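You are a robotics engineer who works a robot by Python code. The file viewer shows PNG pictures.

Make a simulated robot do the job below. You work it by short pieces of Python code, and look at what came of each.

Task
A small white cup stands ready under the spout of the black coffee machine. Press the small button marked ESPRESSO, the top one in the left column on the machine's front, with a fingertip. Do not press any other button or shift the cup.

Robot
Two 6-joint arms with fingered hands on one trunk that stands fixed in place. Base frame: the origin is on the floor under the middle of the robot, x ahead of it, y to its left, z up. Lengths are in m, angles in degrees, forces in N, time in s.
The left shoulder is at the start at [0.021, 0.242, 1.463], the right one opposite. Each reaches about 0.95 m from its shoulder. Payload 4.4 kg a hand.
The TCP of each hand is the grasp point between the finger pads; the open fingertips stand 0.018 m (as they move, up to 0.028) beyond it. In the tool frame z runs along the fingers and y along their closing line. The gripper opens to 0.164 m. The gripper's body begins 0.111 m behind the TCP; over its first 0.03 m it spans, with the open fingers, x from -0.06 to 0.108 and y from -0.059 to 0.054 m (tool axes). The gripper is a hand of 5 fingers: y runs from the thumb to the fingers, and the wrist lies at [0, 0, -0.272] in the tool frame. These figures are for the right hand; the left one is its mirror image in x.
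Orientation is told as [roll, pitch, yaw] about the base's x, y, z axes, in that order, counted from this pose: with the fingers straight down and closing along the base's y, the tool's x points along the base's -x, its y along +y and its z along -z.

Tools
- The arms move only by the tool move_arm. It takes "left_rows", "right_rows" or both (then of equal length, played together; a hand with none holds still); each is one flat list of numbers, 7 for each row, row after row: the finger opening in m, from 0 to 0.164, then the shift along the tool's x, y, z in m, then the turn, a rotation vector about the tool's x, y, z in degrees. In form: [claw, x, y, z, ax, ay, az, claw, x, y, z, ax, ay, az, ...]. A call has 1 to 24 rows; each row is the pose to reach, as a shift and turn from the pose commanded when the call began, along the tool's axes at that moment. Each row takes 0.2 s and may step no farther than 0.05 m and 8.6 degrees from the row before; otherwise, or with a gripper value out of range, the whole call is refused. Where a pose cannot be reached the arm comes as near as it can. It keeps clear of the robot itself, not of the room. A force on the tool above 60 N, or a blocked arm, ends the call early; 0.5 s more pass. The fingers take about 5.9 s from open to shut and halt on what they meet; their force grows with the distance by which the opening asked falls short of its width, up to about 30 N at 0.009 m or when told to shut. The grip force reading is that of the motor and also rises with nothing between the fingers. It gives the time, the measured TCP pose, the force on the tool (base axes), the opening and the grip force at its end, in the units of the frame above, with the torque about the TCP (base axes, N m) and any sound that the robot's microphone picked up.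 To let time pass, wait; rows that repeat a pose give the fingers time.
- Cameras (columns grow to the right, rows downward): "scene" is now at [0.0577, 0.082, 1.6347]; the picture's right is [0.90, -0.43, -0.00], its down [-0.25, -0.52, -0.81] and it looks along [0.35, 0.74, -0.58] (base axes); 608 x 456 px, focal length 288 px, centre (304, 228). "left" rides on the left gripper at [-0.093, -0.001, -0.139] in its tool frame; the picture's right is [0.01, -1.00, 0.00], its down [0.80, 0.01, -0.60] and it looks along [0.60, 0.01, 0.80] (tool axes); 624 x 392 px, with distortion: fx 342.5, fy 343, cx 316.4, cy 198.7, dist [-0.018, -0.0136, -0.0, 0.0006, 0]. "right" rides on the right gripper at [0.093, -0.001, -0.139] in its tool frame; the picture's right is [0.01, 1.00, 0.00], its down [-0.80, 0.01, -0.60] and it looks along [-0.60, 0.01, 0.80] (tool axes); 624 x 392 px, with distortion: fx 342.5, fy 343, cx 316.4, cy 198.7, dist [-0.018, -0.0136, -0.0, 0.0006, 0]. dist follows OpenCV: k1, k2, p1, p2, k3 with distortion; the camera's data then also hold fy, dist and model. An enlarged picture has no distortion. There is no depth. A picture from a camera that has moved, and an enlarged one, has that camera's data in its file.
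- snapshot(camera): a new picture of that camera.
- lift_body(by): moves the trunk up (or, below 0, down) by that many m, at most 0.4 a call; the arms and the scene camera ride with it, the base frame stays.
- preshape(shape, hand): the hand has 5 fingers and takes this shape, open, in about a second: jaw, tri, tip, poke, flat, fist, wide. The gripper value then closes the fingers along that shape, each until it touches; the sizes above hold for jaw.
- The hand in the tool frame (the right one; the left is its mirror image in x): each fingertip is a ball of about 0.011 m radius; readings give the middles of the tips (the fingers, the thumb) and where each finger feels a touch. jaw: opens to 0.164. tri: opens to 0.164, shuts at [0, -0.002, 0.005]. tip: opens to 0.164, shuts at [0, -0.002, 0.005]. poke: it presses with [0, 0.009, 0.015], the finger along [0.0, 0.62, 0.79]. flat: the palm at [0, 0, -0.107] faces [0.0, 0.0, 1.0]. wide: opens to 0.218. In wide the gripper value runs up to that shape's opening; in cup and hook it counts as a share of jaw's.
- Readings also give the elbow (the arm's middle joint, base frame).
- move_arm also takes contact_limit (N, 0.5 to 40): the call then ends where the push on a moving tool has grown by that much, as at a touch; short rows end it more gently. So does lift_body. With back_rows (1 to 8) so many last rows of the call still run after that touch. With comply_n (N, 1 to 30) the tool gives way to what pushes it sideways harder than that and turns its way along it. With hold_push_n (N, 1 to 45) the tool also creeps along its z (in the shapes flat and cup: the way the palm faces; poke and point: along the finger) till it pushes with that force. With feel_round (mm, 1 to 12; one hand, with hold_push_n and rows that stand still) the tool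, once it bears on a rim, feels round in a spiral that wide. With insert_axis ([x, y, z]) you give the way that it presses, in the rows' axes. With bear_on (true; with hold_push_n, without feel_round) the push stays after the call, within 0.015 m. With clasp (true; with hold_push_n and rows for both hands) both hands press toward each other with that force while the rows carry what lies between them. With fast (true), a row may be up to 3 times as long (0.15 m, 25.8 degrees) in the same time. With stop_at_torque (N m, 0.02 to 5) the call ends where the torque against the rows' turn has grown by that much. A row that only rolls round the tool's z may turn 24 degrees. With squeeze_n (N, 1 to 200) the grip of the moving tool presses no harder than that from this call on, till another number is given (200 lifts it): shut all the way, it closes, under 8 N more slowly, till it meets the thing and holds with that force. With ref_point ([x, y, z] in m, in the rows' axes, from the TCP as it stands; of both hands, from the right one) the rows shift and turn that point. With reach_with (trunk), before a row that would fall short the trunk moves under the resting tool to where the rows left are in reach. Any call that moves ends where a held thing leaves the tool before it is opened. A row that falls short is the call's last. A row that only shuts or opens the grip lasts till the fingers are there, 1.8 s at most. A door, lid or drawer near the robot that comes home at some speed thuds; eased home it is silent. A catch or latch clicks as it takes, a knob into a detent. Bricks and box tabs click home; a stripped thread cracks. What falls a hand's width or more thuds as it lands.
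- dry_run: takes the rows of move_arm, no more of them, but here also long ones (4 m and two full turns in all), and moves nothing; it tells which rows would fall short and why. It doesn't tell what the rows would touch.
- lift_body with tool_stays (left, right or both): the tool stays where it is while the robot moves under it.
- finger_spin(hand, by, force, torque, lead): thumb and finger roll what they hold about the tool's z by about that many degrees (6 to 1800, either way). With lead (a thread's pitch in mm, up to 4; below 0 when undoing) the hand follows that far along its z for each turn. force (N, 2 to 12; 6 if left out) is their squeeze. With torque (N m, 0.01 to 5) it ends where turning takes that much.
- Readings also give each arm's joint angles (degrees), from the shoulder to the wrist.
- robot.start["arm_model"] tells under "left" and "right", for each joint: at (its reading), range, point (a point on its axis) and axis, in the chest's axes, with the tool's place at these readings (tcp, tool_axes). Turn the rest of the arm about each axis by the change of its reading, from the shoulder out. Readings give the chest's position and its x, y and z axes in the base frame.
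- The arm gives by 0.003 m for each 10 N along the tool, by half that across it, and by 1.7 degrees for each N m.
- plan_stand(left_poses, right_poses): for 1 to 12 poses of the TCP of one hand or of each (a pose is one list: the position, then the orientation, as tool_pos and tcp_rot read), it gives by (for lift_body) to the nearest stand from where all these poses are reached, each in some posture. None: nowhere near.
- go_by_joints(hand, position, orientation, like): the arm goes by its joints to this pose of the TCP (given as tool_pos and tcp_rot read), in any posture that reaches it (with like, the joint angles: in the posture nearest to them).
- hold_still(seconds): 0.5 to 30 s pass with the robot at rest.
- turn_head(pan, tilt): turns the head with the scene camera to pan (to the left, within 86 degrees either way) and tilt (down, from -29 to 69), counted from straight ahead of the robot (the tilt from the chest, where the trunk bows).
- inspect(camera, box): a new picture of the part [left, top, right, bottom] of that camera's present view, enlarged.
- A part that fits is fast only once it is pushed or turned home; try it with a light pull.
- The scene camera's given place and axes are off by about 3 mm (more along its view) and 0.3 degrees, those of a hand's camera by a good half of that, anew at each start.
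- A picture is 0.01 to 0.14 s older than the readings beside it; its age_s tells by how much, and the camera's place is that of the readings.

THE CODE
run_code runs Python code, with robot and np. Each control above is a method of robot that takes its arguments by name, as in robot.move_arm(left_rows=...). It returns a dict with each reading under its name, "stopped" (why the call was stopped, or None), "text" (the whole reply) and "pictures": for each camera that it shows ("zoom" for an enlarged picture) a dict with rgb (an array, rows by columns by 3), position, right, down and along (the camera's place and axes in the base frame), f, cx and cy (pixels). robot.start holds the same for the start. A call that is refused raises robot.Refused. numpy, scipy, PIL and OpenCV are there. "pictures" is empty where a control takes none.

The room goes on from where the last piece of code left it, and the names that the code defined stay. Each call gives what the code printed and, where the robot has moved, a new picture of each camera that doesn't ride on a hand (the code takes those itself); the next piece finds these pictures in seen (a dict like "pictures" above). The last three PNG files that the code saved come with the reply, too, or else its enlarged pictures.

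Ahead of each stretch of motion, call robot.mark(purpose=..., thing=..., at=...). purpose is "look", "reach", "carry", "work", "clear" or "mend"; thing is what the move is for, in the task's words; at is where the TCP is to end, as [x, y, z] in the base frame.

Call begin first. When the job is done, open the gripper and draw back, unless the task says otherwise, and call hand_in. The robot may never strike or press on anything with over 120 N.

Request:
begin()

```text
The code runs in /workdir/runs/start0.
clock: 0.0
left_tool_pos: [0.3717, 0.4262, 1.4835]
left_tcp_rot: [0.0, 0.0, -0.2]
left_force: [0.8, 0.3, 0.0]
left_wrist_torque: [-0.03, -0.03, -0.03]
left_grip_width: 0.1641
left_finger_force: 0.0
left_shape: jaw
left_fingertips: [[-0.0432, 0.0926, 0.0062], [-0.0142, 0.0935, 0.0063], [0.0143, 0.0932, 0.0059], [0.0434, 0.0925, 0.0059], [-0.0004, -0.0971, 0.0033]]
left_joint angles: [4.8, 144.9, 0.0, 99.6, -35.2, 86.4, -83.1]
left_elbow: [0.0354, 0.444, 1.7533]
right_tool_pos: [0.6619, -0.2406, 1.1008]
right_tcp_rot: [-0.1, 0.2, 0.0]
right_force: [-0.2, -0.4, 0.7]
right_wrist_torque: [0.02, -0.02, 0.0]
right_grip_width: 0.1642
right_finger_force: 0.1
right_shape: jaw
right_fingertips: [[0.0429, 0.0928, 0.0074], [0.0137, 0.0938, 0.0067], [-0.0141, 0.0929, 0.0074], [-0.0431, 0.0931, 0.0072], [0.0002, -0.0961, 0.0037]]
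right_joint angles: [53.8, 14.6, 0.0, 58.2, 16.7, -110.3, -81.8]
right_elbow: [0.3396, -0.2796, 1.2898]
trunk travel left (down, up): [-0.715, 0.027]
chest position: [0.0087, 0.0021, 1.4614]
chest axes: [[1.0, 0.0, -0.006], [0.0, 1.0, -0.0016], [0.006, 0.0016, 1.0]]
head pan, tilt: [64.4, 35.2]
at 0 s; pictures: scene
```

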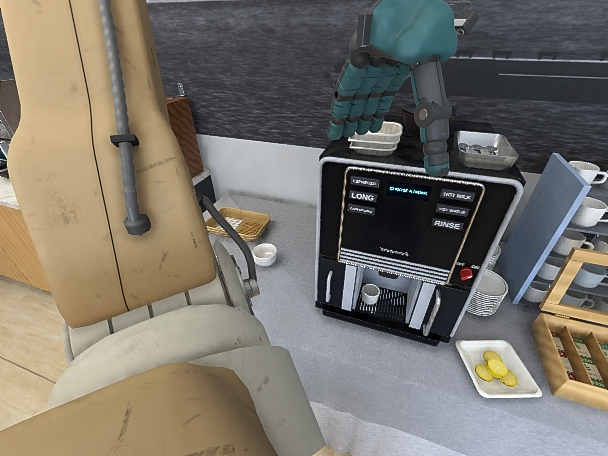

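```python
from PIL import Image
s=robot.start
print(s.keys())
print({k:v for k,v in s['pictures']['scene'].items() if k!='rgb'})
print(s['arm_model'])
z=robot.inspect(camera='scene',box=[320,140,530,350])
print(z['text'])
Z0=z['pictures']['zoom']
Image.fromarray(Z0['rgb']).save('z0.png')
z=robot.inspect(camera='scene',box=[335,160,415,220])
Z1=z['pictures']['zoom']
Image.fromarray(Z1['rgb']).save('z1.png')
l=robot.snapshot(camera='left')
L0=l['pictures']['left']
print({k:v for k,v in L0.items() if k!='rgb'})
Image.fromarray(L0['rgb']).save('l0.png')
```

```text
dict_keys(['stopped', 'text', 'clock', 'left_tool_pos', 'left_tcp_rot', 'left_force', 'left_wrist_torque', 'left_grip_width', 'left_finger_force', 'left_shape', 'left_fingertips', 'left_joint angles', 'left_elbow', 'right_tool_pos', 'right_tcp_rot', 'right_force', 'right_wrist_torque', 'right_grip_width', 'right_finger_force', 'right_shape', 'right_fingertips', 'right_joint angles', 'right_elbow', 'trunk travel left (down, up)', 'chest position', 'chest axes', 'head pan, tilt', 'pictures', 'arm_model'])
{'position': array([0.0577, 0.082 , 1.6347]), 'right': array([ 0.9021, -0.4316, -0.0047]), 'down': array([-0.2538, -0.5216, -0.8145]), 'along': array([ 0.3491,  0.736 , -0.5801]), 'f': 288.5, 'cx': 304.0, 'cy': 228.0, 'age_s': 0.1}
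{'left': {'at': [4.79, 144.87, 0.0, 99.57, -35.16, 86.42, -83.14], 'range': [[-66.0, 170.0], [-23.0, 147.0], [0.0, 0.0], [2.0, 144.0], [-164.0, 164.0], [-115.0, 115.0], [-172.0, 172.0]], 'point': [[0.0113, 0.168, 0.0014], [0.0131, 0.24, 0.0016], [0.0071, 0.301, 0.0882], [0.024, 0.4425, 0.2929], [0.131, 0.4473, 0.3129], [0.351, 0.4206, 0.3015], [0.3517, 0.4208, 0.2465]], 'axis': [[0.0018, -0.9549, -0.2971], [0.996, -0.0248, 0.0857], [0.0, 0.0, 0.0], [0.0695, 0.8179, -0.5711], [-0.9915, 0.12, 0.0512], [0.1204, 0.9927, 0.005], [-0.0118, -0.0036, 0.9999]], 'slides': [False, False, False, False, False, False, False], 'tcp': [0.3542, 0.4216, 0.0295], 'tool_axes': [[-0.9999, 0.0011, -0.0118], [0.001, 1.0, 0.0036], [0.0118, 0.0036, -0.9999]]}, 'right': {'at': [53.78, 14.62, 0.0, 58.2, 16.72, -110.27, -81.85], 'range': [[-66.0, 170.0], [-23.0, 147.0], [0.0, 0.0], [2.0, 144.0], [-164.0, 164.0], [-115.0, 115.0], [-172.0, 172.0]], 'point': [[0.0113, -0.1728, 0.0009], [0.0284, -0.2422, 0.0092], [0.1143, -0.2561, -0.0516], [0.3327, -0.2811, -0.1694], [0.441, -0.2745, -0.1598], [0.6462, -0.2451, -0.0806], [0.6468, -0.245, -0.1356]], 'axis': [[-0.0017, -0.9558, 0.294], [-0.5863, -0.2372, -0.7746], [0.0, 0.0, 0.0], [0.0345, -0.9626, 0.2686], [0.9248, 0.1327, 0.3567], [0.1421, -0.9899, -0.0001], [0.0108, 0.0016, -0.9999]], 'slides': [False, False, False, False, False, False, False], 'tcp': [0.6491, -0.2446, -0.3526], 'tool_axes': [[-0.9999, -0.0003, -0.0108], [-0.0003, 1.0, 0.0016], [0.0108, 0.0016, -0.9999]]}}
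2.17 times; it has an f, cx and cy of its own
{'position': array([0.4646, 0.4261, 1.6241]), 'right': array([-0.0135, -0.9999, -0.0015]), 'down': array([-0.7996,  0.0099,  0.6004]), 'along': array([-0.6004,  0.0093, -0.7997]), 'f': 342.5, 'cx': 316.4, 'cy': 198.7, 'fy': 343.0, 'dist': array([-0.018 , -0.0136, -0.    ,  0.0006,  0.    ]), 'model': 'radial', 'age_s': 0.105}
at 0 s; pictures: z0.png, z1.png, l0.png
```

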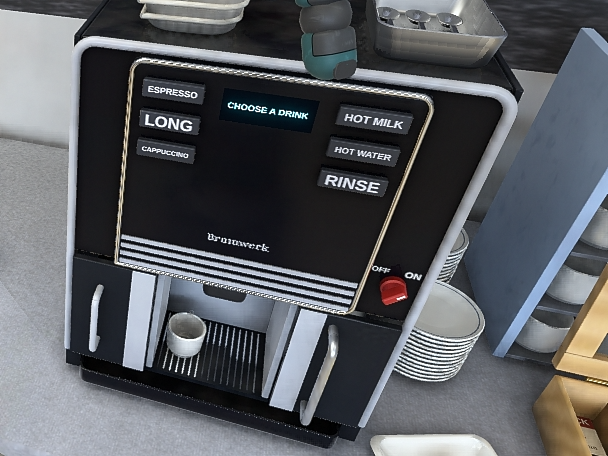

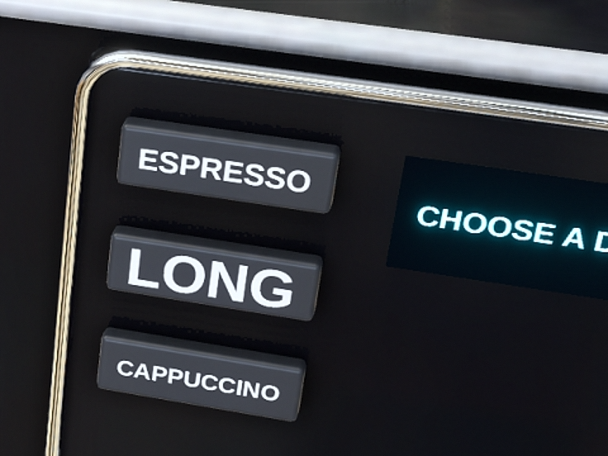

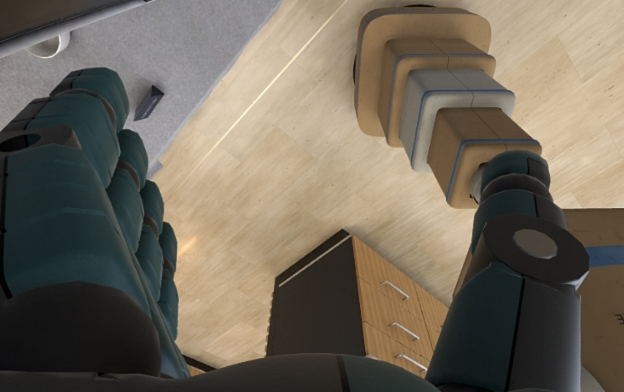

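```python
import cv2
S0=s['pictures']['scene']
def ray(P,u,v):
    fy=P.get('fy',P['f'])
    if 'dist' in P and P['dist'] is not None:
        K=np.array([[P['f'],0,P['cx']],[0,fy,P['cy']],[0,0,1.]])
        x,y=cv2.undistortPoints(np.array([[[u,v]]],float),K,np.array(P['dist'],float))[0,0]
    else:
        x,y=(u-P['cx'])/P['f'],(v-P['cy'])/fy
    d=np.array(P['along'])+x*np.array(P['right'])+y*np.array(P['down'])
    return np.array(P['position']),d/np.linalg.norm(d)
def tri(*rs):
    A=np.zeros((3,3));b=np.zeros(3)
    for o,d in rs:
        M=np.eye(3)-np.outer(d,d);A+=M;b+=M@o
    p=np.linalg.solve(A,b)
    return p,[np.linalg.norm(np.cross(p-o,d)) for o,d in rs]
def proj(P,p):
    q=np.array(p)-P['position']
    x,y=q@P['right']/(q@P['along']),q@P['down']/(q@P['along'])
    if 'dist' in P:
        k=P['dist'];r2=x*x+y*y;m=1+k[0]*r2+k[1]*r2*r2
        x,y=x*m+2*k[2]*x*y+k[3]*(r2+2*x*x),y*m+k[2]*(r2+2*y*y)+2*k[3]*x*y
    return P['cx']+P['f']*x,P['cy']+P.get('fy',P['f'])*y
print(tri(ray(S0,264,254),ray(L0,48,42)))
print({k:v for k,v in Z0.items() if k!='rgb'})
print({k:v for k,v in Z1.items() if k!='rgb'})
z=robot.inspect(camera='left',box=[0,0,300,200]);LZ0=z['pictures']['zoom']
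Image.fromarray(LZ0['rgb']).save('lz0.png')
r=robot.snapshot(camera='right');R0=r['pictures']['right']
Image.fromarray(R0['rgb']).save('r0.png')
Image.fromarray(S0['rgb']).resize((1216,912),Image.LANCZOS).save('s0.png')
```

```text
(array([0.30784013, 1.0257094 , 0.81762456]), [np.float64(0.0049816653887839795), np.float64(0.004981665388783729)])
{'position': array([0.0577, 0.082 , 1.6347]), 'right': array([ 0.9021, -0.4316, -0.0047]), 'down': array([-0.2538, -0.5216, -0.8145]), 'along': array([ 0.3491,  0.736 , -0.5801]), 'f': 626.5, 'cx': 41.3, 'cy': 191.1, 'age_s': 0.1}
{'position': array([0.0577, 0.082 , 1.6347]), 'right': array([ 0.9021, -0.4316, -0.0047]), 'down': array([-0.2538, -0.5216, -0.8145]), 'along': array([ 0.3491,  0.736 , -0.5801]), 'f': 2192.9, 'cx': -235.6, 'cy': 516.8, 'age_s': 0.1}
at 0 s; pictures: lz0.png, r0.png, s0.png
```

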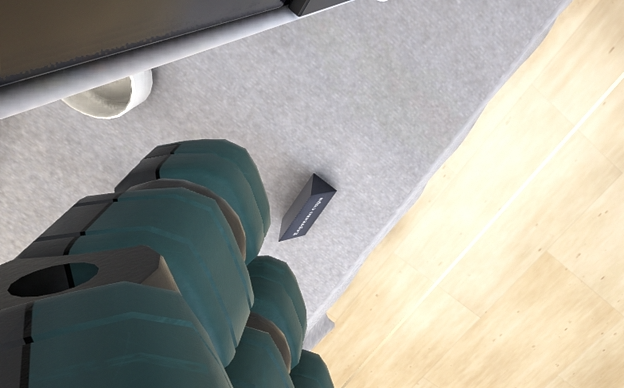

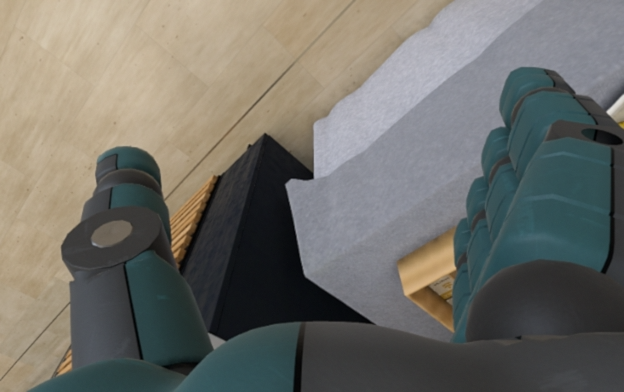

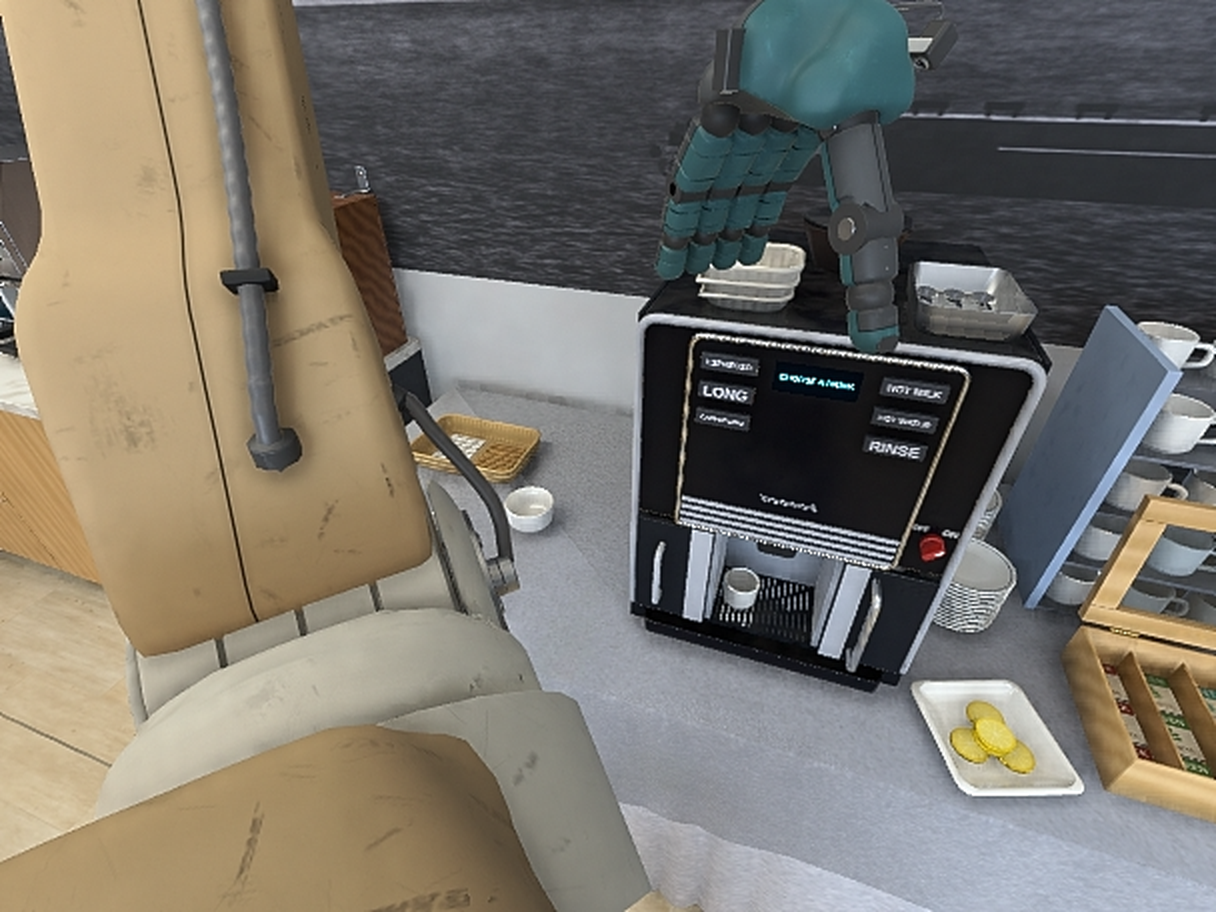

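```python
p,e=tri(ray(Z0,68,348),ray(LZ0,293,12));print('rim bottom',p,e)
# vertical line by azimuth
def az(P,u,v):
    o,d=ray(P,u,v);return o[:2],d[:2]/np.linalg.norm(d[:2])
for a in [(68,345),(70,250),(73,150),(76,70)]:
    print(np.degrees(np.arctan2(*az(Z0,*a)[1][::-1])))
for a in [(0,103),(100,72),(200,42),(290,14)]:
    print(np.degrees(np.arctan2(*az(LZ0,*a)[1][::-1])))
def onz(P,u,v,z):
    o,d=ray(P,u,v);return o+d*(z-o[2])/d[2]
# horizontal lines
for a,b in [((100,40),(500,93)),((140,60),(425,95)),((117,264),(350,315)),((80,372),(330,441)),((173,92),(374,121)),((168,123),(364,155))]:
    A=onz(Z0,*a,1.0);B=onz(Z0,*b,1.0);d=B-A;print(np.degrees(np.arctan2(d[1],d[0])))
```

```text
rim bottom [0.39663972 0.76324605 0.78522983] [np.float64(0.04150706662422177), np.float64(0.041507066624221614)]
61.115518334484115
61.21494991389402
61.20179128418277
61.134136638296404
103.1960990892225
103.20437427629543
103.31906532907118
103.35116101745135
-45.71028911860245
-43.47120757779893
-44.37118135141557
-44.767606498906474
-44.77618339974082
-45.38737981635576
at 0 s; pictures: none, as the robot has not moved
```

```python
o1=S0['position'][:2];o2=L0['position'][:2]
a1,a2=np.radians(61.17),np.radians(103.25)
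d1=np.array([np.cos(a1),np.sin(a1)]);d2=np.array([np.cos(a2),np.sin(a2)])
t=np.linalg.solve(np.c_[d1,-d2],o2-o1);E=np.r_[o1+t[0]*d1,0];print(E)
th=np.radians(-44.8);U=np.array([np.cos(th),np.sin(th),0]);N=np.array([-U[1],U[0],0]) # N into machine
def onp(P,u,v,off=0):
    o,d=ray(P,u,v);return o+d*((E-N*off-o)@N)/(d@N)
for n,P,uv in [('rim bot',Z0,(68,348)),('rim topL',Z0,(82,42)),('rim topR',Z0,(512,98)),('rim botR',Z0,(362,425)),('esp',Z1,(225,170)),('espTL',Z1,(123,122)),('espBR',Z1,(329,214)),('long',Z1,(212,279)),('capp',Z1,(199,380)),('lz',LZ0,(293,12)),('lz0',LZ0,(0,103)),('knob',Z0,(393,290))]:
    p=onp(P,*uv);print(n,p.round(4),round((p-E)@U,4))
```

```text
[0.3994354  0.70284415 0.        ]
rim bot [0.4    0.7022 0.806 ] 0.0009
rim topL [0.4043 0.698  1.3485] 0.0068
rim topR [0.7187 0.3858 1.3475] 0.45
rim botR [0.7243 0.3802 0.8094] 0.4579
esp [0.4843 0.6185 1.3013] 0.1196
espTL [0.4589 0.6438 1.3134] 0.0838
espBR [0.5099 0.5932 1.2908] 0.1556
long [0.4846 0.6183 1.2596] 0.12
capp [0.4846 0.6183 1.2184] 0.12
lz [0.3997 0.7026 1.0099] 0.0004
lz0 [0.3998 0.7025 1.3242] 0.0005
knob [0.6989 0.4055 1.0754] 0.422
at 0 s; pictures: none, as the robot has not moved
```

```python
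B=onp(Z1,225,170,0.008);print(B)
robot.mark(purpose='reach',thing='ESPRESSO button',at=list(map(float,B-0.07*N)))
r=robot.preshape(shape='poke',hand='left');print(r['text'])
l=robot.snapshot(camera='left');L1=l['pictures']['left'];Image.fromarray(L1['rgb']).save('l1.png')
z=robot.inspect(camera='scene',box=[290,0,530,180]);Image.fromarray(z['pictures']['zoom']['rgb']).save('z2.png')
```

```text
[0.47931152 0.61224931 1.30520327]
clock: 1.6
left_tool_pos: [0.3719, 0.4265, 1.4836]
left_tcp_rot: [0.0, 0.1, -0.2]
left_force: [-0.4, -0.1, 0.2]
left_wrist_torque: [-0.02, -0.01, 0.02]
left_grip_width: 0.0001
left_finger_force: 0.1
left_shape: poke
left_fingertips: [[-0.0427, 0.0139, -0.0253], [-0.0144, 0.0142, -0.0256], [0.0142, 0.0148, -0.0246], [0.0426, 0.0143, -0.0247], [-0.0003, 0.004, 0.0015]]
left_joint angles: [4.7, 144.9, 0.0, 99.4, -35.1, 86.5, -83.3]
left_elbow: [0.0349, 0.445, 1.7547]
right_tool_pos: [0.6611, -0.2418, 1.1001]
right_tcp_rot: [-0.2, 0.2, 0.0]
right_force: [0.5, -0.5, 0.7]
right_wrist_torque: [0.0, -0.03, 0.0]
right_grip_width: 0.1642
right_finger_force: 0.1
right_shape: jaw
right_fingertips: [[0.0429, 0.0928, 0.0074], [0.0137, 0.0938, 0.0067], [-0.0141, 0.0929, 0.0074], [-0.0431, 0.0931, 0.0072], [0.0002, -0.0961, 0.0037]]
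right_joint angles: [53.7, 14.6, 0.0, 58.3, 16.6, -110.4, -81.8]
right_elbow: [0.3392, -0.2778, 1.2905]
trunk travel left (down, up): [-0.715, 0.027]
chest position: [0.0087, 0.002, 1.4614]
chest axes: [[1.0, 0.0, -0.006], [0.0, 1.0, -0.0016], [0.006, 0.0016, 1.0]]
head pan, tilt: [64.4, 35.2]
at 2 s; pictures: scene, l1.png, z2.png
```

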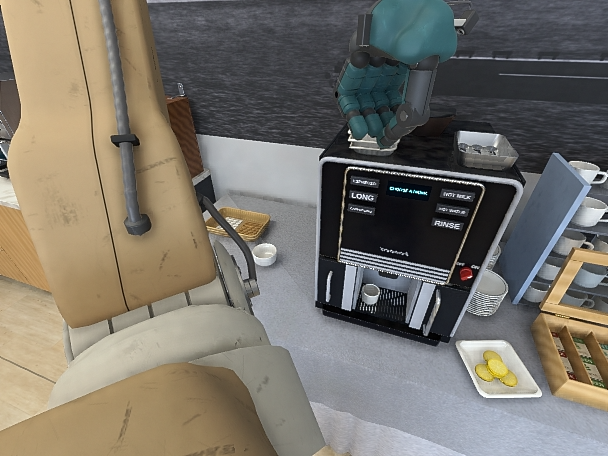

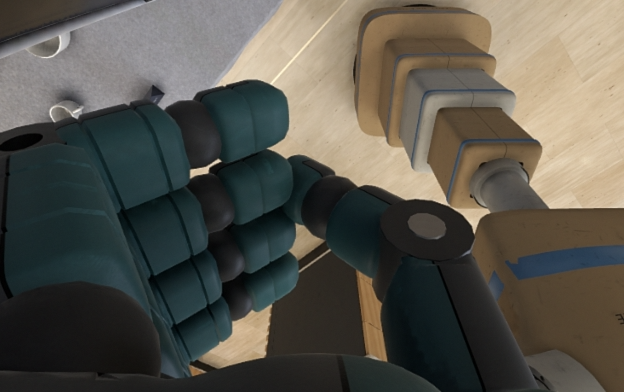

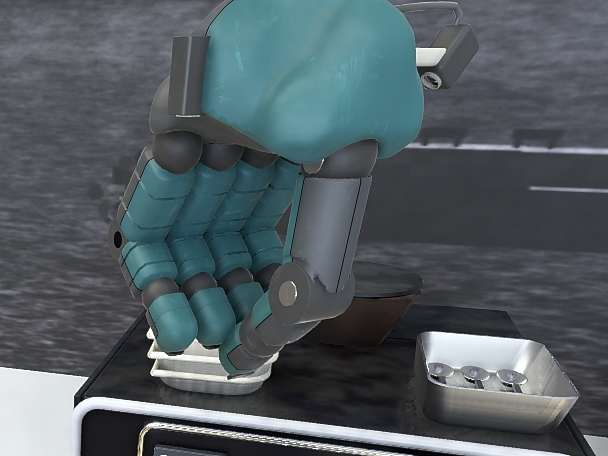

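```python
from scipy.spatial.transform import Rotation as Rot
from scipy.optimize import least_squares
R00=np.diag([-1.,1,-1])
def Rof(rpy): return Rot.from_euler('xyz',rpy,degrees=True).as_matrix()@R00
def rpyof(R): return Rot.from_matrix(R@R00).as_euler('xyz',degrees=True)
cur=r
P0=np.array(cur['left_tool_pos']);Rc=Rof(cur['left_tcp_rot'])
def intool(P,u,v,x):
    o,d=ray(P,u,v);o=Rc.T@(o-P0);d=Rc.T@d
    return o+d*(x-o[0])/d[0]
for n,uv,x in [('tip',(255,118),-0.043),('dist joint',(192,132),-0.043),('mid joint',(22,141),-0.056),('top dist',(215,88),-0.05),('top mid',(150,100),-0.05),('top mid2',(80,118),-0.05),('thumb ball',(330,205),0),('thumb j',(427,226),-0.015),('thumb tip',(293,158),0)]:
    print(n,intool(L1,*uv,x).round(4))
M=s['arm_model']['left']
def fk(q,rd=None):
    rd=rd or cur
    T=np.eye(4);pts=[]
    for i in range(7):
        p=np.array(M['point'][i]);a=np.array(M['axis'][i])
        pts.append(T[:3,:3]@p+T[:3,3])
        Ri=Rot.from_rotvec(a*np.radians(q[i]-M['at'][i])).as_matrix()
        Ti=np.eye(4);Ti[:3,:3]=Ri;Ti[:3,3]=p-Ri@p;T=T@Ti
    C=np.array(rd['chest axes']).T;c=np.array(rd['chest position'])
    return c+C@(T[:3,:3]@M['tcp']+T[:3,3]),C@T[:3,:3]@np.array(M['tool_axes']).T,[c+C@p for p in pts]
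q0=np.array(cur['left_joint angles']);print(fk(q0)[0],rpyof(fk(q0)[1]))
idx=[0,1,3,4,5,6]
def ik(p,R,q):
    def f(x):
        qq=np.zeros(7);qq[idx]=x;a,b,_=fk(qq)
        return np.r_[a-p,0.3*Rot.from_matrix(b@R.T).as_rotvec()]
    so=least_squares(f,q[idx]);qq=np.zeros(7);qq[idx]=so.x;return qq,np.linalg.norm(so.fun)
def Rpress(al,yaw=0,roll=0):
    up=np.array([0,0,1.]);a=np.radians(al)
    z=np.cos(a)*N-np.sin(a)*up;y=np.sin(a)*N+np.cos(a)*up
    R=np.c_[np.cross(y,z),y,z]
    return Rot.from_rotvec(up*np.radians(yaw)).as_matrix()@Rot.from_rotvec(N*np.radians(roll)).as_matrix()@R
np.set_printoptions(suppress=True,linewidth=150)
for al in (20,28):
    R=Rpress(al);q=q0.copy();rv=Rot.from_matrix(Rc.T@R).as_rotvec()
    print(al,rpyof(R),np.degrees(np.linalg.norm(rv)))
    G=B-0.075*N
    for t in np.linspace(0.1,1,10):
        q,e=ik(P0+(G-P0)*t,Rc@Rot.from_rotvec(rv*t).as_matrix(),q);print(round(t,1),q.round(0),round(e,4),fk(q)[2][3].round(2))
    q,e=ik(B-0.01*N,R,q);print('press',q.round(0),round(e,4),fk(q)[2][3].round(2))
```

```text
tip [-0.043   0.0228 -0.0262]
dist joint [-0.043   0.0422 -0.037 ]
mid joint [-0.056   0.0723 -0.0674]
top dist [-0.05    0.0386 -0.0147]
top mid [-0.05    0.0586 -0.0259]
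top mid2 [-0.05    0.0755 -0.0403]
thumb ball [ 0.     -0.0046 -0.0216]
thumb j [-0.015  -0.0366 -0.0529]
thumb tip [0.     0.014  0.0197]
[0.3632578  0.42407711 1.48848261] [ 0.08427697 -0.29920698 -0.09049241]
20 [ 70.    0.  -44.8] 81.47678502191317
0.1 [  4. 145.   0. 104. -42.  80. -84.] 0.0 [0.04 0.44 1.76]
0.2 [  5. 144.   0. 110. -51.  76. -81.] 0.0 [0.03 0.45 1.75]
0.3 [  7. 141.   0. 116. -62.  73. -77.] 0.0 [0.03 0.46 1.74]
0.4 [  8. 137.   0. 123. -75.  73. -72.] 0.0 [0.03 0.48 1.72]
0.5 [  8. 131.   0. 129. -88.  75. -67.] 0.0 [0.03 0.51 1.7 ]
0.6 [   8.  122.    0.  135. -104.   82.  -65.] 0.0 [0.04 0.54 1.65]
0.7 [   6.  110.    0.  139. -120.   91.  -66.] 0.0019 [0.05 0.57 1.59]
0.8 [  -3.  110.    0.  142. -134.   89.  -64.] 0.0035 [0.05 0.57 1.58]
0.9 [ -14.  110.    0.  143. -150.   87.  -61.] 0.002 [0.05 0.58 1.58]
1.0 [ -18.   95.    0.  143. -170.   89.  -74.] 0.0 [0.02 0.6  1.49]
press [ -14.   90.    0.  131. -169.   80.  -83.] 0.0 [0.02 0.6  1.46]
28 [ 62.    0.  -44.8] 75.08742549064058
0.1 [  3. 145.   0. 103. -41.  81. -85.] 0.0 [0.04 0.44 1.75]
0.2 [  5. 143.   0. 109. -50.  77. -83.] 0.0 [0.03 0.45 1.75]
0.3 [  6. 140.   0. 114. -60.  74. -80.] 0.0 [0.03 0.47 1.74]
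0.4 [  7. 136.   0. 120. -71.  74. -76.] 0.0 [0.03 0.49 1.72]
0.5 [  9. 129.   0. 126. -85.  76. -72.] 0.0 [0.03 0.51 1.69]
0.6 [  12.  115.    0.  131. -101.   88.  -71.] 0.0 [0.04 0.56 1.62]
0.7 [   9.  110.    0.  135. -113.   90.  -71.] 0.0055 [0.05 0.57 1.59]
0.8 [   1.  110.    0.  138. -125.   87.  -70.] 0.0095 [0.05 0.57 1.59]
0.9 [  -8.  110.    0.  140. -139.   84.  -67.] 0.011 [0.05 0.57 1.58]
1.0 [ -18.  110.    0.  140. -154.   82.  -64.] 0.0096 [0.05 0.58 1.58]
press [ -18.  110.    0.  129. -153.   70.  -69.] 0.0026 [0.05 0.58 1.58]
at 2 s; pictures: none, as the robot has not moved
```

```python
off=P0-fk(q0)[0];print(off)
tipT=np.array([0,0.009,0.015])
outl=[np.array([sx*0.055,y,z]) for sx in(-1,1) for y,z in[(0.014,-0.013),(0.0386,-0.015),(0.0586,-0.026),(0.0755,-0.04)]]
for al,yaw,roll in [(22,0,0),(22,5,0),(22,8,0),(22,0,20),(22,0,35),(22,0,50),(22,4,20),(25,0,30),(25,3,30)]:
    R=Rpress(al,yaw,roll);q=q0.copy();rv=Rot.from_matrix(Rc.T@R).as_rotvec()
    n=R.T@N;cl=tipT@n-max(p@n for p in outl)
    G=B-0.06*N-R@tipT;qs=[];es=[]
    for t in np.linspace(0.05,1,20):
        q[1]=max(q[1],118)
        q,e=ik(P0+(G-P0)*t-off,Rc@Rot.from_rotvec(rv*t).as_matrix(),q);qs.append(q.copy());es.append(e)
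    qs=np.array(qs);q[1]=max(q[1],118)
    qp,e=ik(B+0.005*N-R@tipT-off,R,q)
    print((al,yaw,roll),'turn',round(np.degrees(np.linalg.norm(rv))),'clear',round(cl,4),'min',qs.min(0).round(0),'max',qs.max(0).round(0),round(max(es),4),'press',qp.round(0),round(e,4))
```

```text
[ 0.0086422   0.00242289 -0.00488261]
(22, 0, 0) turn 80 clear 0.0167 min [ -24.  110.    0.  102. -164.   76.  -84.] max [ 15. 145.   0. 144. -39.  95. -59.] 0.009 press [ -23.  110.    0.  132. -163.   75.  -63.] 0.0004
(22, 5, 0) turn 78 clear 0.0119 min [ -33.  127.    0.  102. -154.   74.  -83.] max [  8. 145.   0. 143. -38.  84. -30.] 0.0 press [ -35.  139.    0.  130. -155.   70.  -34.] 0.0
(22, 8, 0) turn 76 clear 0.0089 min [ -36.  137.    0.  102. -148.   71.  -83.] max [  7. 150.   0. 141. -38.  84. -21.] 0.0 press [ -38.  146.    0.  129. -150.   68.  -28.] 0.0
(22, 0, 20) turn 88 clear 0.0167 min [ -37.  146.    0.  101. -150.   65.  -86.] max [  4. 150.   0. 141. -38.  84. -41.] 0.0 press [ -39.  146.    0.  130. -152.   70.  -48.] 0.0
(22, 0, 35) turn 96 clear 0.0167 min [ -42.  147.    0.  101. -141.   58.  -90.] max [  3. 165.   0. 139. -37.  85. -43.] 0.0 press [ -44.  159.    0.  127. -144.   70.  -53.] 0.0
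(22, 0, 50) turn 105 clear 0.0167 min [ -47.  148.    0.  100. -133.   55.  -95.] max [  2. 177.   0. 136. -36.  85. -50.] 0.0 press [ -49.  168.    0.  125. -137.   71.  -60.] 0.0
(22, 4, 20) turn 86 clear 0.0122 min [ -39.  146.    0.  101. -142.   61.  -86.] max [  4. 160.   0. 139. -38.  84. -34.] 0.0 press [ -41.  154.    0.  128. -145.   68.  -42.] 0.0
(25, 0, 30) turn 91 clear 0.0147 min [ -38.  147.    0.  101. -140.   59.  -89.] max [  3. 160.   0. 139. -37.  85. -46.] 0.0 press [ -41.  155.    0.  127. -142.   67.  -54.] 0.0
(25, 3, 30) turn 89 clear 0.0111 min [ -39.  147.    0.  101. -135.   58.  -89.] max [  3. 166.   0. 137. -37.  85. -43.] 0.0 press [ -42.  160.    0.  125. -137.   65.  -52.] 0.0
at 2 s; pictures: none, as the robot has not moved
```

```python
Rg=Rpress(21,1,10)
G=B-0.05*N-Rg@tipT
def rows_to(P0,Rc,G,Rg,n,claw=0.0):
    rv=Rot.from_matrix(Rc.T@Rg).as_rotvec(degrees=True);d=Rc.T@(G-P0);rows=[]
    v=np.minimum(np.minimum(np.arange(1,n+1),np.arange(n,0,-1)),3.);ts=np.cumsum(v)/v.sum()
    for t in ts: rows+=[claw,*(d*t),*(rv*t)]
    return [float(x) for x in rows],ts
rows,ts=rows_to(P0,Rc,G,Rg,15)
q=q0.copy();rv=Rot.from_matrix(Rc.T@Rg).as_rotvec()
box=[np.array([x,y,z]) for x in(-0.11,0.064) for y in(-0.06,0.06) for z in(-0.11,-0.18)]+outl+[tipT]
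for t in ts:
    p=P0+(G-P0)*t;R=Rc@Rot.from_rotvec(rv*t).as_matrix()
    q,e=ik(p-off,R,q);print(round(t,2),q.round(0),round(e,4),'gap',round(min((E-(p+R@b))@N for b in box),3),fk(q)[2][3].round(2))
print(ik(B+0.005*N-Rg@tipT-off,Rg,q))
last=rows[-7:].copy();last[1:4]=map(float,Rc.T@(G+0.06*N-P0))
print(G,rpyof(Rg));print(robot.dry_run(left_rows=rows+last)['text'])
```

```text
0.03 [  4. 145.   0. 100. -36.  85. -84.] 0.0 gap 0.096 [0.04 0.44 1.76]
0.08 [  5. 145.   0. 103. -40.  83. -84.] 0.0 gap 0.097 [0.03 0.44 1.76]
0.15 [  5. 145.   0. 107. -46.  80. -84.] 0.0 gap 0.099 [0.03 0.44 1.76]
0.23 [  5. 145.   0. 112. -53.  76. -83.] 0.0 gap 0.102 [0.03 0.44 1.75]
0.31 [  5. 144.   0. 116. -60.  74. -80.] 0.0 gap 0.098 [0.03 0.45 1.75]
0.38 [  5. 143.   0. 121. -68.  72. -77.] 0.0 gap 0.095 [0.03 0.45 1.75]
0.46 [  4. 141.   0. 125. -78.  70. -74.] 0.0 gap 0.092 [0.04 0.46 1.74]
0.54 [  3. 139.   0. 129. -88.  70. -70.] 0.0 gap 0.089 [0.04 0.47 1.73]
0.62 [ -0. 137.   0. 133. -98.  71. -66.] 0.0 gap 0.088 [0.05 0.48 1.72]
0.69 [  -4.  135.    0.  137. -110.   72.  -62.] 0.0 gap 0.087 [0.06 0.49 1.71]
0.77 [  -9.  134.    0.  139. -121.   74.  -58.] 0.0 gap 0.085 [0.07 0.5  1.7 ]
0.85 [ -16.  134.    0.  141. -133.   76.  -53.] 0.0 gap 0.079 [0.09 0.5  1.69]
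0.92 [ -25.  136.    0.  141. -145.   77.  -47.] 0.0 gap 0.069 [0.11 0.5  1.69]
0.97 [ -32.  138.    0.  141. -153.   79.  -42.] 0.0 gap 0.062 [0.13 0.49 1.69]
1.0 [ -35.  140.    0.  141. -156.   80.  -40.] 0.0 gap 0.058 [0.14 0.48 1.69]
(array([ -36.88575849,  139.23217969,    0.        ,  130.6609186 , -156.70849801,   71.26527428,  -42.98788651]), np.float64(8.508166972437075e-11))
[0.43177552 0.56469933 1.30222255] [ 69.   10.  -43.8]
every row is in reach
left fingertips at the last pose, as now bent (base frame): [[0.493, 0.561, 1.319], [0.472, 0.581, 1.324], [0.452, 0.6, 1.329], [0.431, 0.62, 1.334], [0.474, 0.608, 1.308]]
at 2 s; pictures: scene
```

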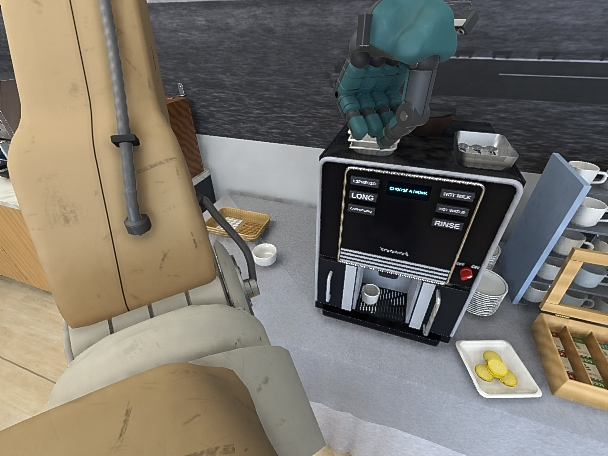

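```python
robot.mark(purpose='reach',thing='ESPRESSO button',at=list(map(float,G)))
r=robot.move_arm(left_rows=rows);print(r['text'],r['stopped']);cur=r
l=robot.snapshot(camera='left');L2=l['pictures']['left'];Image.fromarray(L2['rgb']).resize((1248,784),Image.LANCZOS).save('l2.png')
print(proj(L2,B))
```

```text
clock: 5.2
left_tool_pos: [0.4327, 0.561, 1.3036]
left_tcp_rot: [69.0, 10.1, -43.5]
left_force: [0.6, -1.1, -0.5]
left_wrist_torque: [-0.02, 0.04, 0.03]
left_grip_width: 0.0001
left_finger_force: 0.0
left_shape: poke
left_fingertips: [[-0.0435, 0.0084, -0.0319], [-0.0134, 0.0098, -0.0317], [0.0141, 0.0095, -0.0327], [0.0436, 0.0085, -0.0323], [0.0, 0.0001, 0.0033]]
left_joint angles: [-36.1, 143.2, 0.0, 140.5, -155.1, 79.3, -36.6]
left_elbow: [0.153, 0.4695, 1.6934]
right_tool_pos: [0.6611, -0.2423, 1.0998]
right_tcp_rot: [-0.1, 0.3, 0.0]
right_force: [-0.3, 0.0, -0.7]
right_wrist_torque: [0.01, 0.01, 0.01]
right_grip_width: 0.1642
right_finger_force: 0.1
right_shape: jaw
right_fingertips: [[0.0429, 0.0928, 0.0074], [0.0137, 0.0938, 0.0067], [-0.0141, 0.0929, 0.0074], [-0.0431, 0.0931, 0.0072], [0.0002, -0.0961, 0.0037]]
right_joint angles: [53.6, 14.6, 0.0, 58.4, 16.7, -110.4, -81.8]
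right_elbow: [0.3392, -0.2778, 1.2905]
left joints allow a turn about the tool's z of: [130.0, -210.0]
trunk travel left (down, up): [-0.715, 0.027]
chest position: [0.0092, 0.0018, 1.4614]
chest axes: [[1.0, 0.0, -0.0064], [0.0, 1.0, -0.0014], [0.0064, 0.0014, 1.0]]
head pan, tilt: [64.4, 35.2] None
(np.float64(278.83471163391033), np.float64(127.0953770424195))
at 5 s; pictures: scene, l2.png
```

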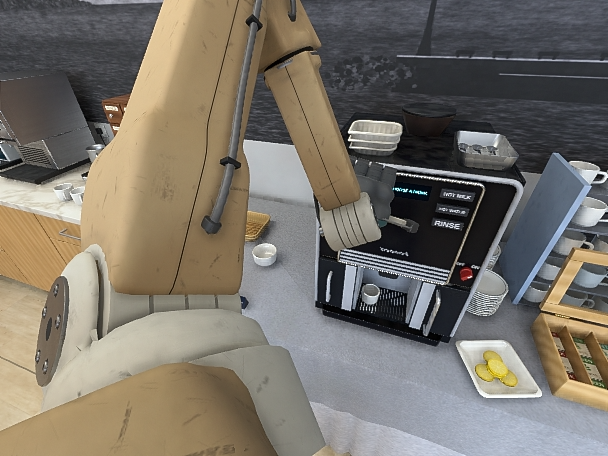

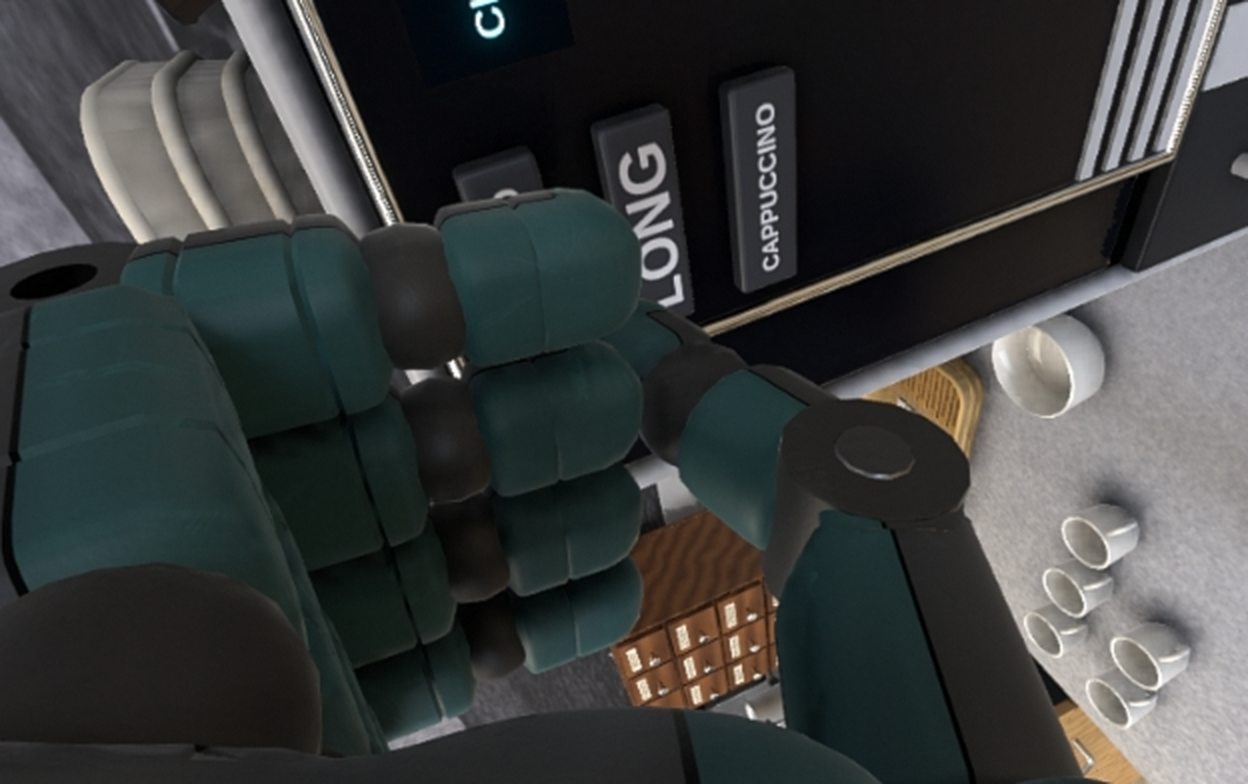

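```python
z=robot.inspect(camera='left',box=[200,20,430,165]);LZ2=z['pictures']['zoom']
Image.fromarray(LZ2['rgb']).resize((LZ2['rgb'].shape[1]*2,LZ2['rgb'].shape[0]*2),Image.LANCZOS).point(lambda v:255*(v/255)**0.7).save('lz2.png')
Image.fromarray(Z1['rgb']).resize((1216,912),Image.LANCZOS).point(lambda v:255*(v/255)**0.7).save('z1b.png')
print(LZ2['rgb'].shape,{k:v for k,v in LZ2.items() if k!='rgb'})
```

```text
(388, 624, 3) {'position': array([0.4166, 0.3991, 1.3365]), 'right': array([-0.3742, -0.1371, -0.9171]), 'down': array([-0.9259,  0.1113,  0.3611]), 'along': array([ 0.0526,  0.9843, -0.1686]), 'f': 908.2, 'cx': 316.0, 'cy': 477.6, 'age_s': 0.098}
at 5 s; pictures: lz2.png, z1b.png
```

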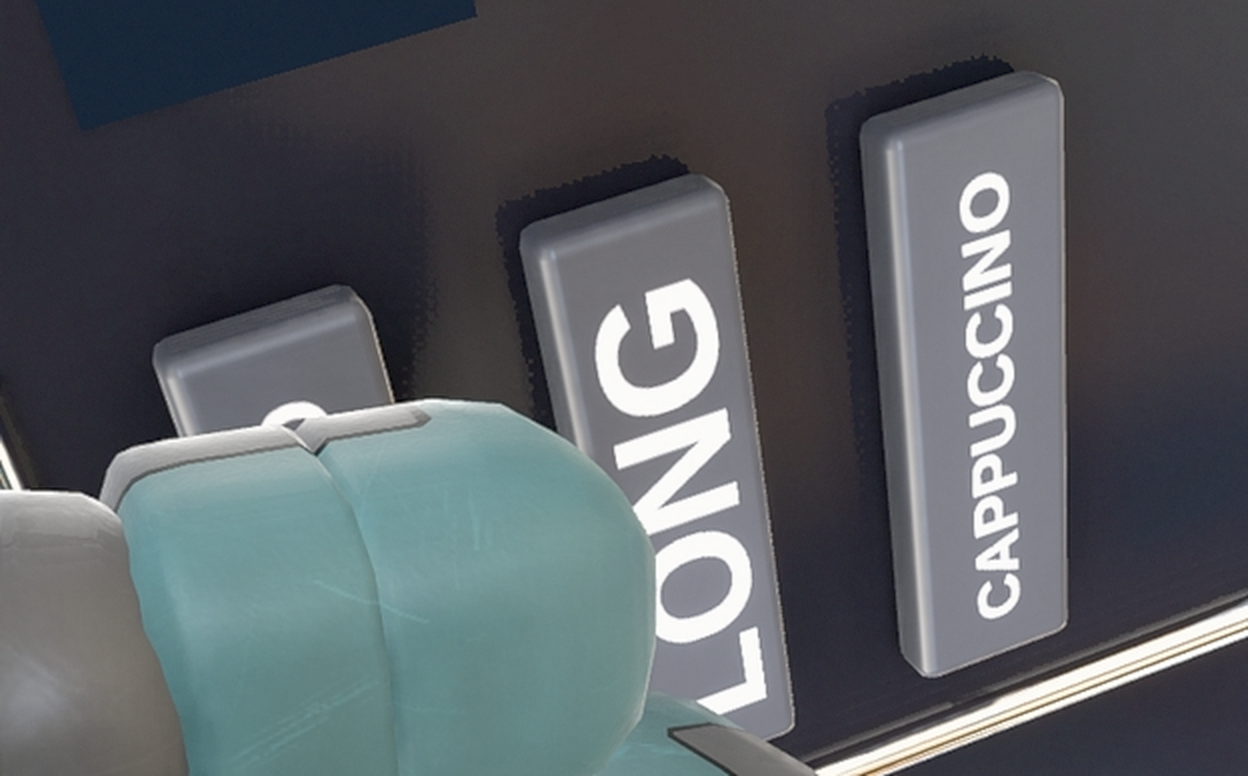

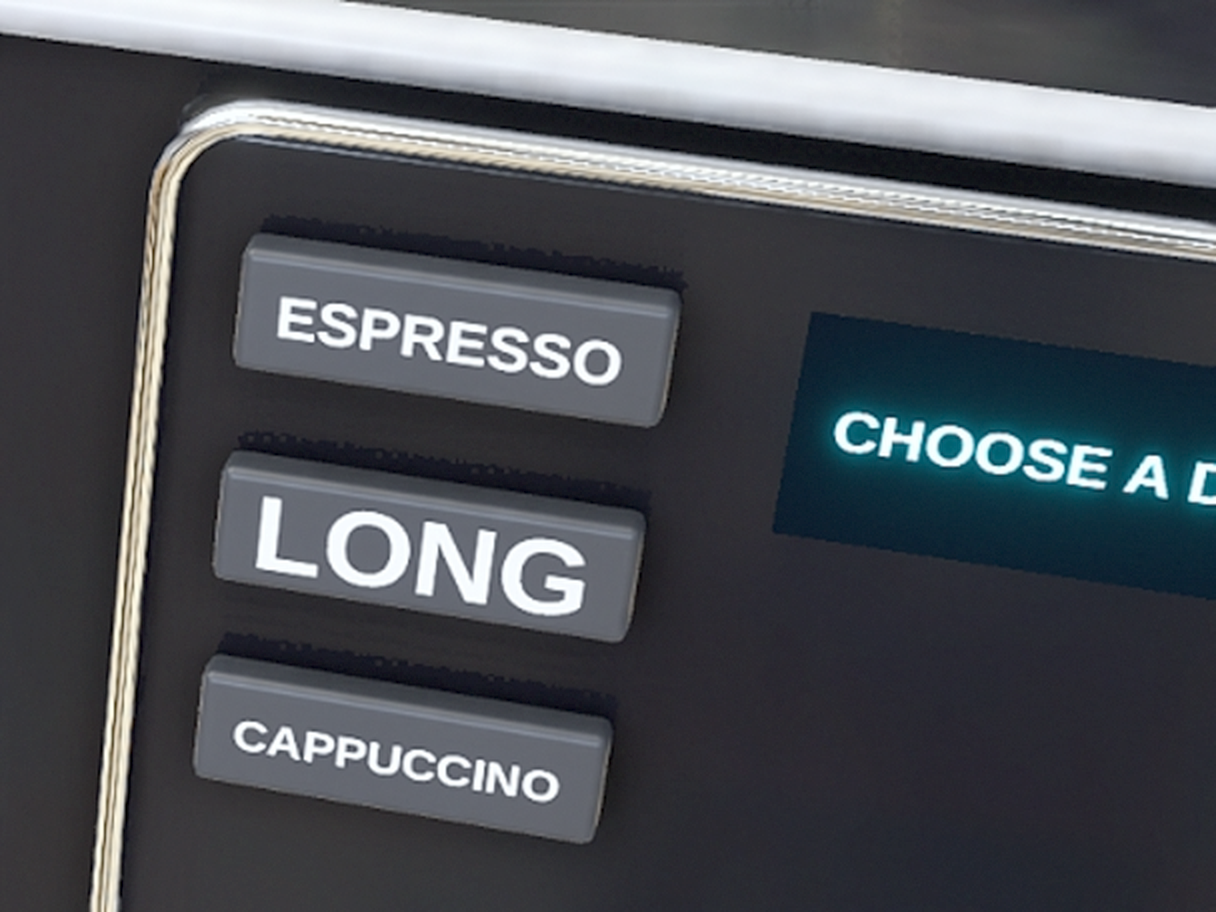

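```python
pairs={'capO':((541,785),(985,202)),'capC':((251,737),(998,598)),'longO':((368,548),(700,601)),'Lcorner':((256,568),(767,697)),'espO_r':((621,364),(294,402)),'dispTL':((811,311),(82,131)),'dispBL':((773,531),(477,15)),'espBR':((657,424),(366,305)),'espTR':((671,312),(178,375)),'capBL':((197,774),(1066,627))}
T={}
for k,(a,b) in pairs.items():
    p,e=tri(ray(Z1,a[0]/2,a[1]/2),ray(LZ2,b[0]/2,b[1]/2));T[k]=p
    print(k,p.round(4),'u',round((p-E)@U,4),'out',round((E-p)@N,4),'err',round(e[0],4),'hand only z',onp(LZ2,b[0]/2,b[1]/2,(E-p)@N)[2].round(4))
o_=np.mean([(E-T[k])@N for k in('capO','capC','longO','Lcorner','espO_r')])
B2=onp(Z1,449/2,341/2,o_);print(o_,B2,B)
P1=np.array(cur['left_tool_pos']);R1=Rof(cur['left_tcp_rot'])
th_=P1+R1@np.array(cur['left_fingertips'][4]);tp=P1+R1@tipT
for p in(th_,tp):print(p,'du',(B2-p)@U,'dn',(B2-p)@N,'dz',(B2-p)[2])
print(l.keys())
```

```text
capO [0.4899 0.5849 1.2331] u 0.1473 out 0.0199 err 0.0023 hand only z 1.2356
capC [0.4531 0.619  1.2342] u 0.0971 out 0.0217 err 0.0025 hand only z 1.237
longO [0.4623 0.6039 1.2763] u 0.1143 out 0.0259 err 0.0021 hand only z 1.2783
Lcorner [0.4512 0.6192 1.2681] u 0.0956 out 0.0229 err 0.0026 hand only z 1.2707
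espO_r [0.4891 0.5784 1.3154] u 0.1513 out 0.0251 err 0.0021 hand only z 1.3168
dispTL [0.5122 0.5622 1.3264] u 0.1791 out 0.0203 err 0.0023 hand only z 1.3274
dispBL [0.513  0.5631 1.2869] u 0.1791 out 0.0191 err 0.0023 hand only z 1.2884
espBR [0.4943 0.5738 1.3056] u 0.1583 out 0.0247 err 0.0021 hand only z 1.3071
espTR [0.4931 0.5732 1.3257] u 0.1578 out 0.026 err 0.002 hand only z 1.3269
capBL [0.4477 0.6267 1.2235] u 0.0879 out 0.0201 err 0.0023 hand only z 1.2262
0.023108282250274607 [0.46975294 0.60044925 1.31239522] [0.47931152 0.61224931 1.30520327]
[0.4347068  0.56339223 1.30252762] du -0.0012439272549943216 dn 0.05098928684447594 dz 0.009867593774559591
[0.44494469 0.57313212 1.3065798 ] du -0.0016453720884652592 dn 0.0368641777192528 dz 0.005815417291949787
dict_keys(['stopped', 'text', 'taken', 'pictures'])
at 5 s; pictures: none, as the robot has not moved
```

```python
up=np.array([0,0,1.])
def mk(dz,du):
    pts=[0.010*N+0.5*(dz*up+du*U),0.020*N+0.9*(dz*up+du*U),0.028*N+dz*up+du*U,0.032*N+dz*up+du*U]
    pts+=[d*N+dz*up+du*U for d in np.arange(0.034,0.0605,0.002)]
    return pts
def torows(pts):
    o=[]
    for p in pts:o+=[0.0,*map(float,R1.T@p),0.,0.,0.]
    return o
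pts=mk(0.0095,-0.001);print(len(pts))
print(robot.dry_run(left_rows=torows(pts))['text'],th_+pts[-1])
print(robot.dry_run(left_rows=torows([np.zeros(3)]))['text'],th_)
```

```text
18
every row is in reach
left fingertips at the last pose, as now bent (base frame): [[0.486, 0.556, 1.327], [0.465, 0.576, 1.332], [0.445, 0.595, 1.336], [0.425, 0.614, 1.342], [0.473, 0.609, 1.314]] [0.47627528 0.60667111 1.31202762]
every row is in reach
left fingertips at the last pose, as now bent (base frame): [[0.444, 0.513, 1.317], [0.424, 0.533, 1.322], [0.404, 0.552, 1.327], [0.383, 0.571, 1.332], [0.431, 0.566, 1.304]] [0.4347068  0.56339223 1.30252762]
at 5 s; pictures: scene
```

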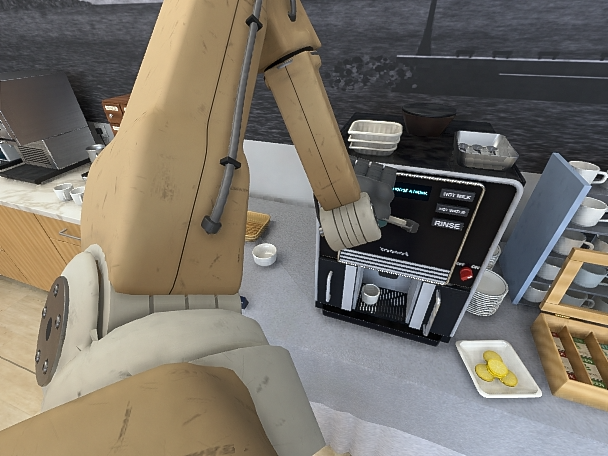

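```python
zc=robot.inspect(camera='scene',box=[345,260,425,320])['pictures']['zoom'];Image.fromarray(zc['rgb']).save('cup_before.png')
pts=mk(0.009,0.001)
pts+=[pts[-1]-0.012*N,pts[-1]-0.03*N,pts[-1]-0.042*N]
robot.mark(purpose='work',thing='ESPRESSO button',at=list(map(float,P1+0.043*N+0.009*up)))
r=robot.move_arm(left_rows=torows(pts),contact_limit=7,back_rows=3);print(r['text'],r['stopped']);cur=r
l=robot.snapshot(camera='left');L3=l['pictures']['left'];Image.fromarray(L3['rgb']).save('l3.png')
z=robot.inspect(camera='scene',box=[320,150,520,330]);Image.fromarray(z['pictures']['zoom']['rgb']).save('z3.png')
```

```text
clock: 9.9
left_tool_pos: [0.4314, 0.5632, 1.3115]
left_tcp_rot: [69.0, 10.1, -43.5]
left_force: [-0.4, -0.5, 0.0]
left_wrist_torque: [-0.03, 0.03, -0.03]
left_grip_width: 0.0001
left_finger_force: 0.2
left_shape: poke
left_fingertips: [[-0.0435, 0.0084, -0.0319], [-0.0134, 0.0098, -0.0317], [0.0141, 0.0095, -0.0327], [0.0436, 0.0085, -0.0323], [0.0, 0.0, 0.0041]]
left_joint angles: [-32.8, 139.1, 0.0, 141.0, -154.6, 80.2, -41.7]
left_elbow: [0.1337, 0.4871, 1.6915]
right_tool_pos: [0.6609, -0.2413, 1.1003]
right_tcp_rot: [-0.2, 0.2, 0.0]
right_force: [0.8, -0.3, 0.3]
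right_wrist_torque: [-0.03, -0.01, -0.02]
right_grip_width: 0.1642
right_finger_force: 0.1
right_shape: jaw
right_fingertips: [[0.0429, 0.0928, 0.0074], [0.0137, 0.0938, 0.0067], [-0.0141, 0.0929, 0.0074], [-0.0431, 0.0931, 0.0072], [0.0002, -0.0961, 0.0037]]
right_joint angles: [53.6, 14.6, 0.0, 58.5, 16.6, -110.5, -81.8]
right_elbow: [0.3392, -0.2778, 1.2905]
left joints allow a turn about the tool's z of: [130.0, -210.0]
a touch in row 12; it went on from row 19
trunk travel left (down, up): [-0.715, 0.027]
chest position: [0.0096, 0.0031, 1.4621]
chest axes: [[1.0, 0.0, -0.0062], [0.0, 1.0, -0.0022], [0.0062, 0.0022, 1.0]]
head pan, tilt: [64.4, 35.2]
heard: click None
at 10 s; pictures: scene, cup_before.png, l3.png, z3.png
```

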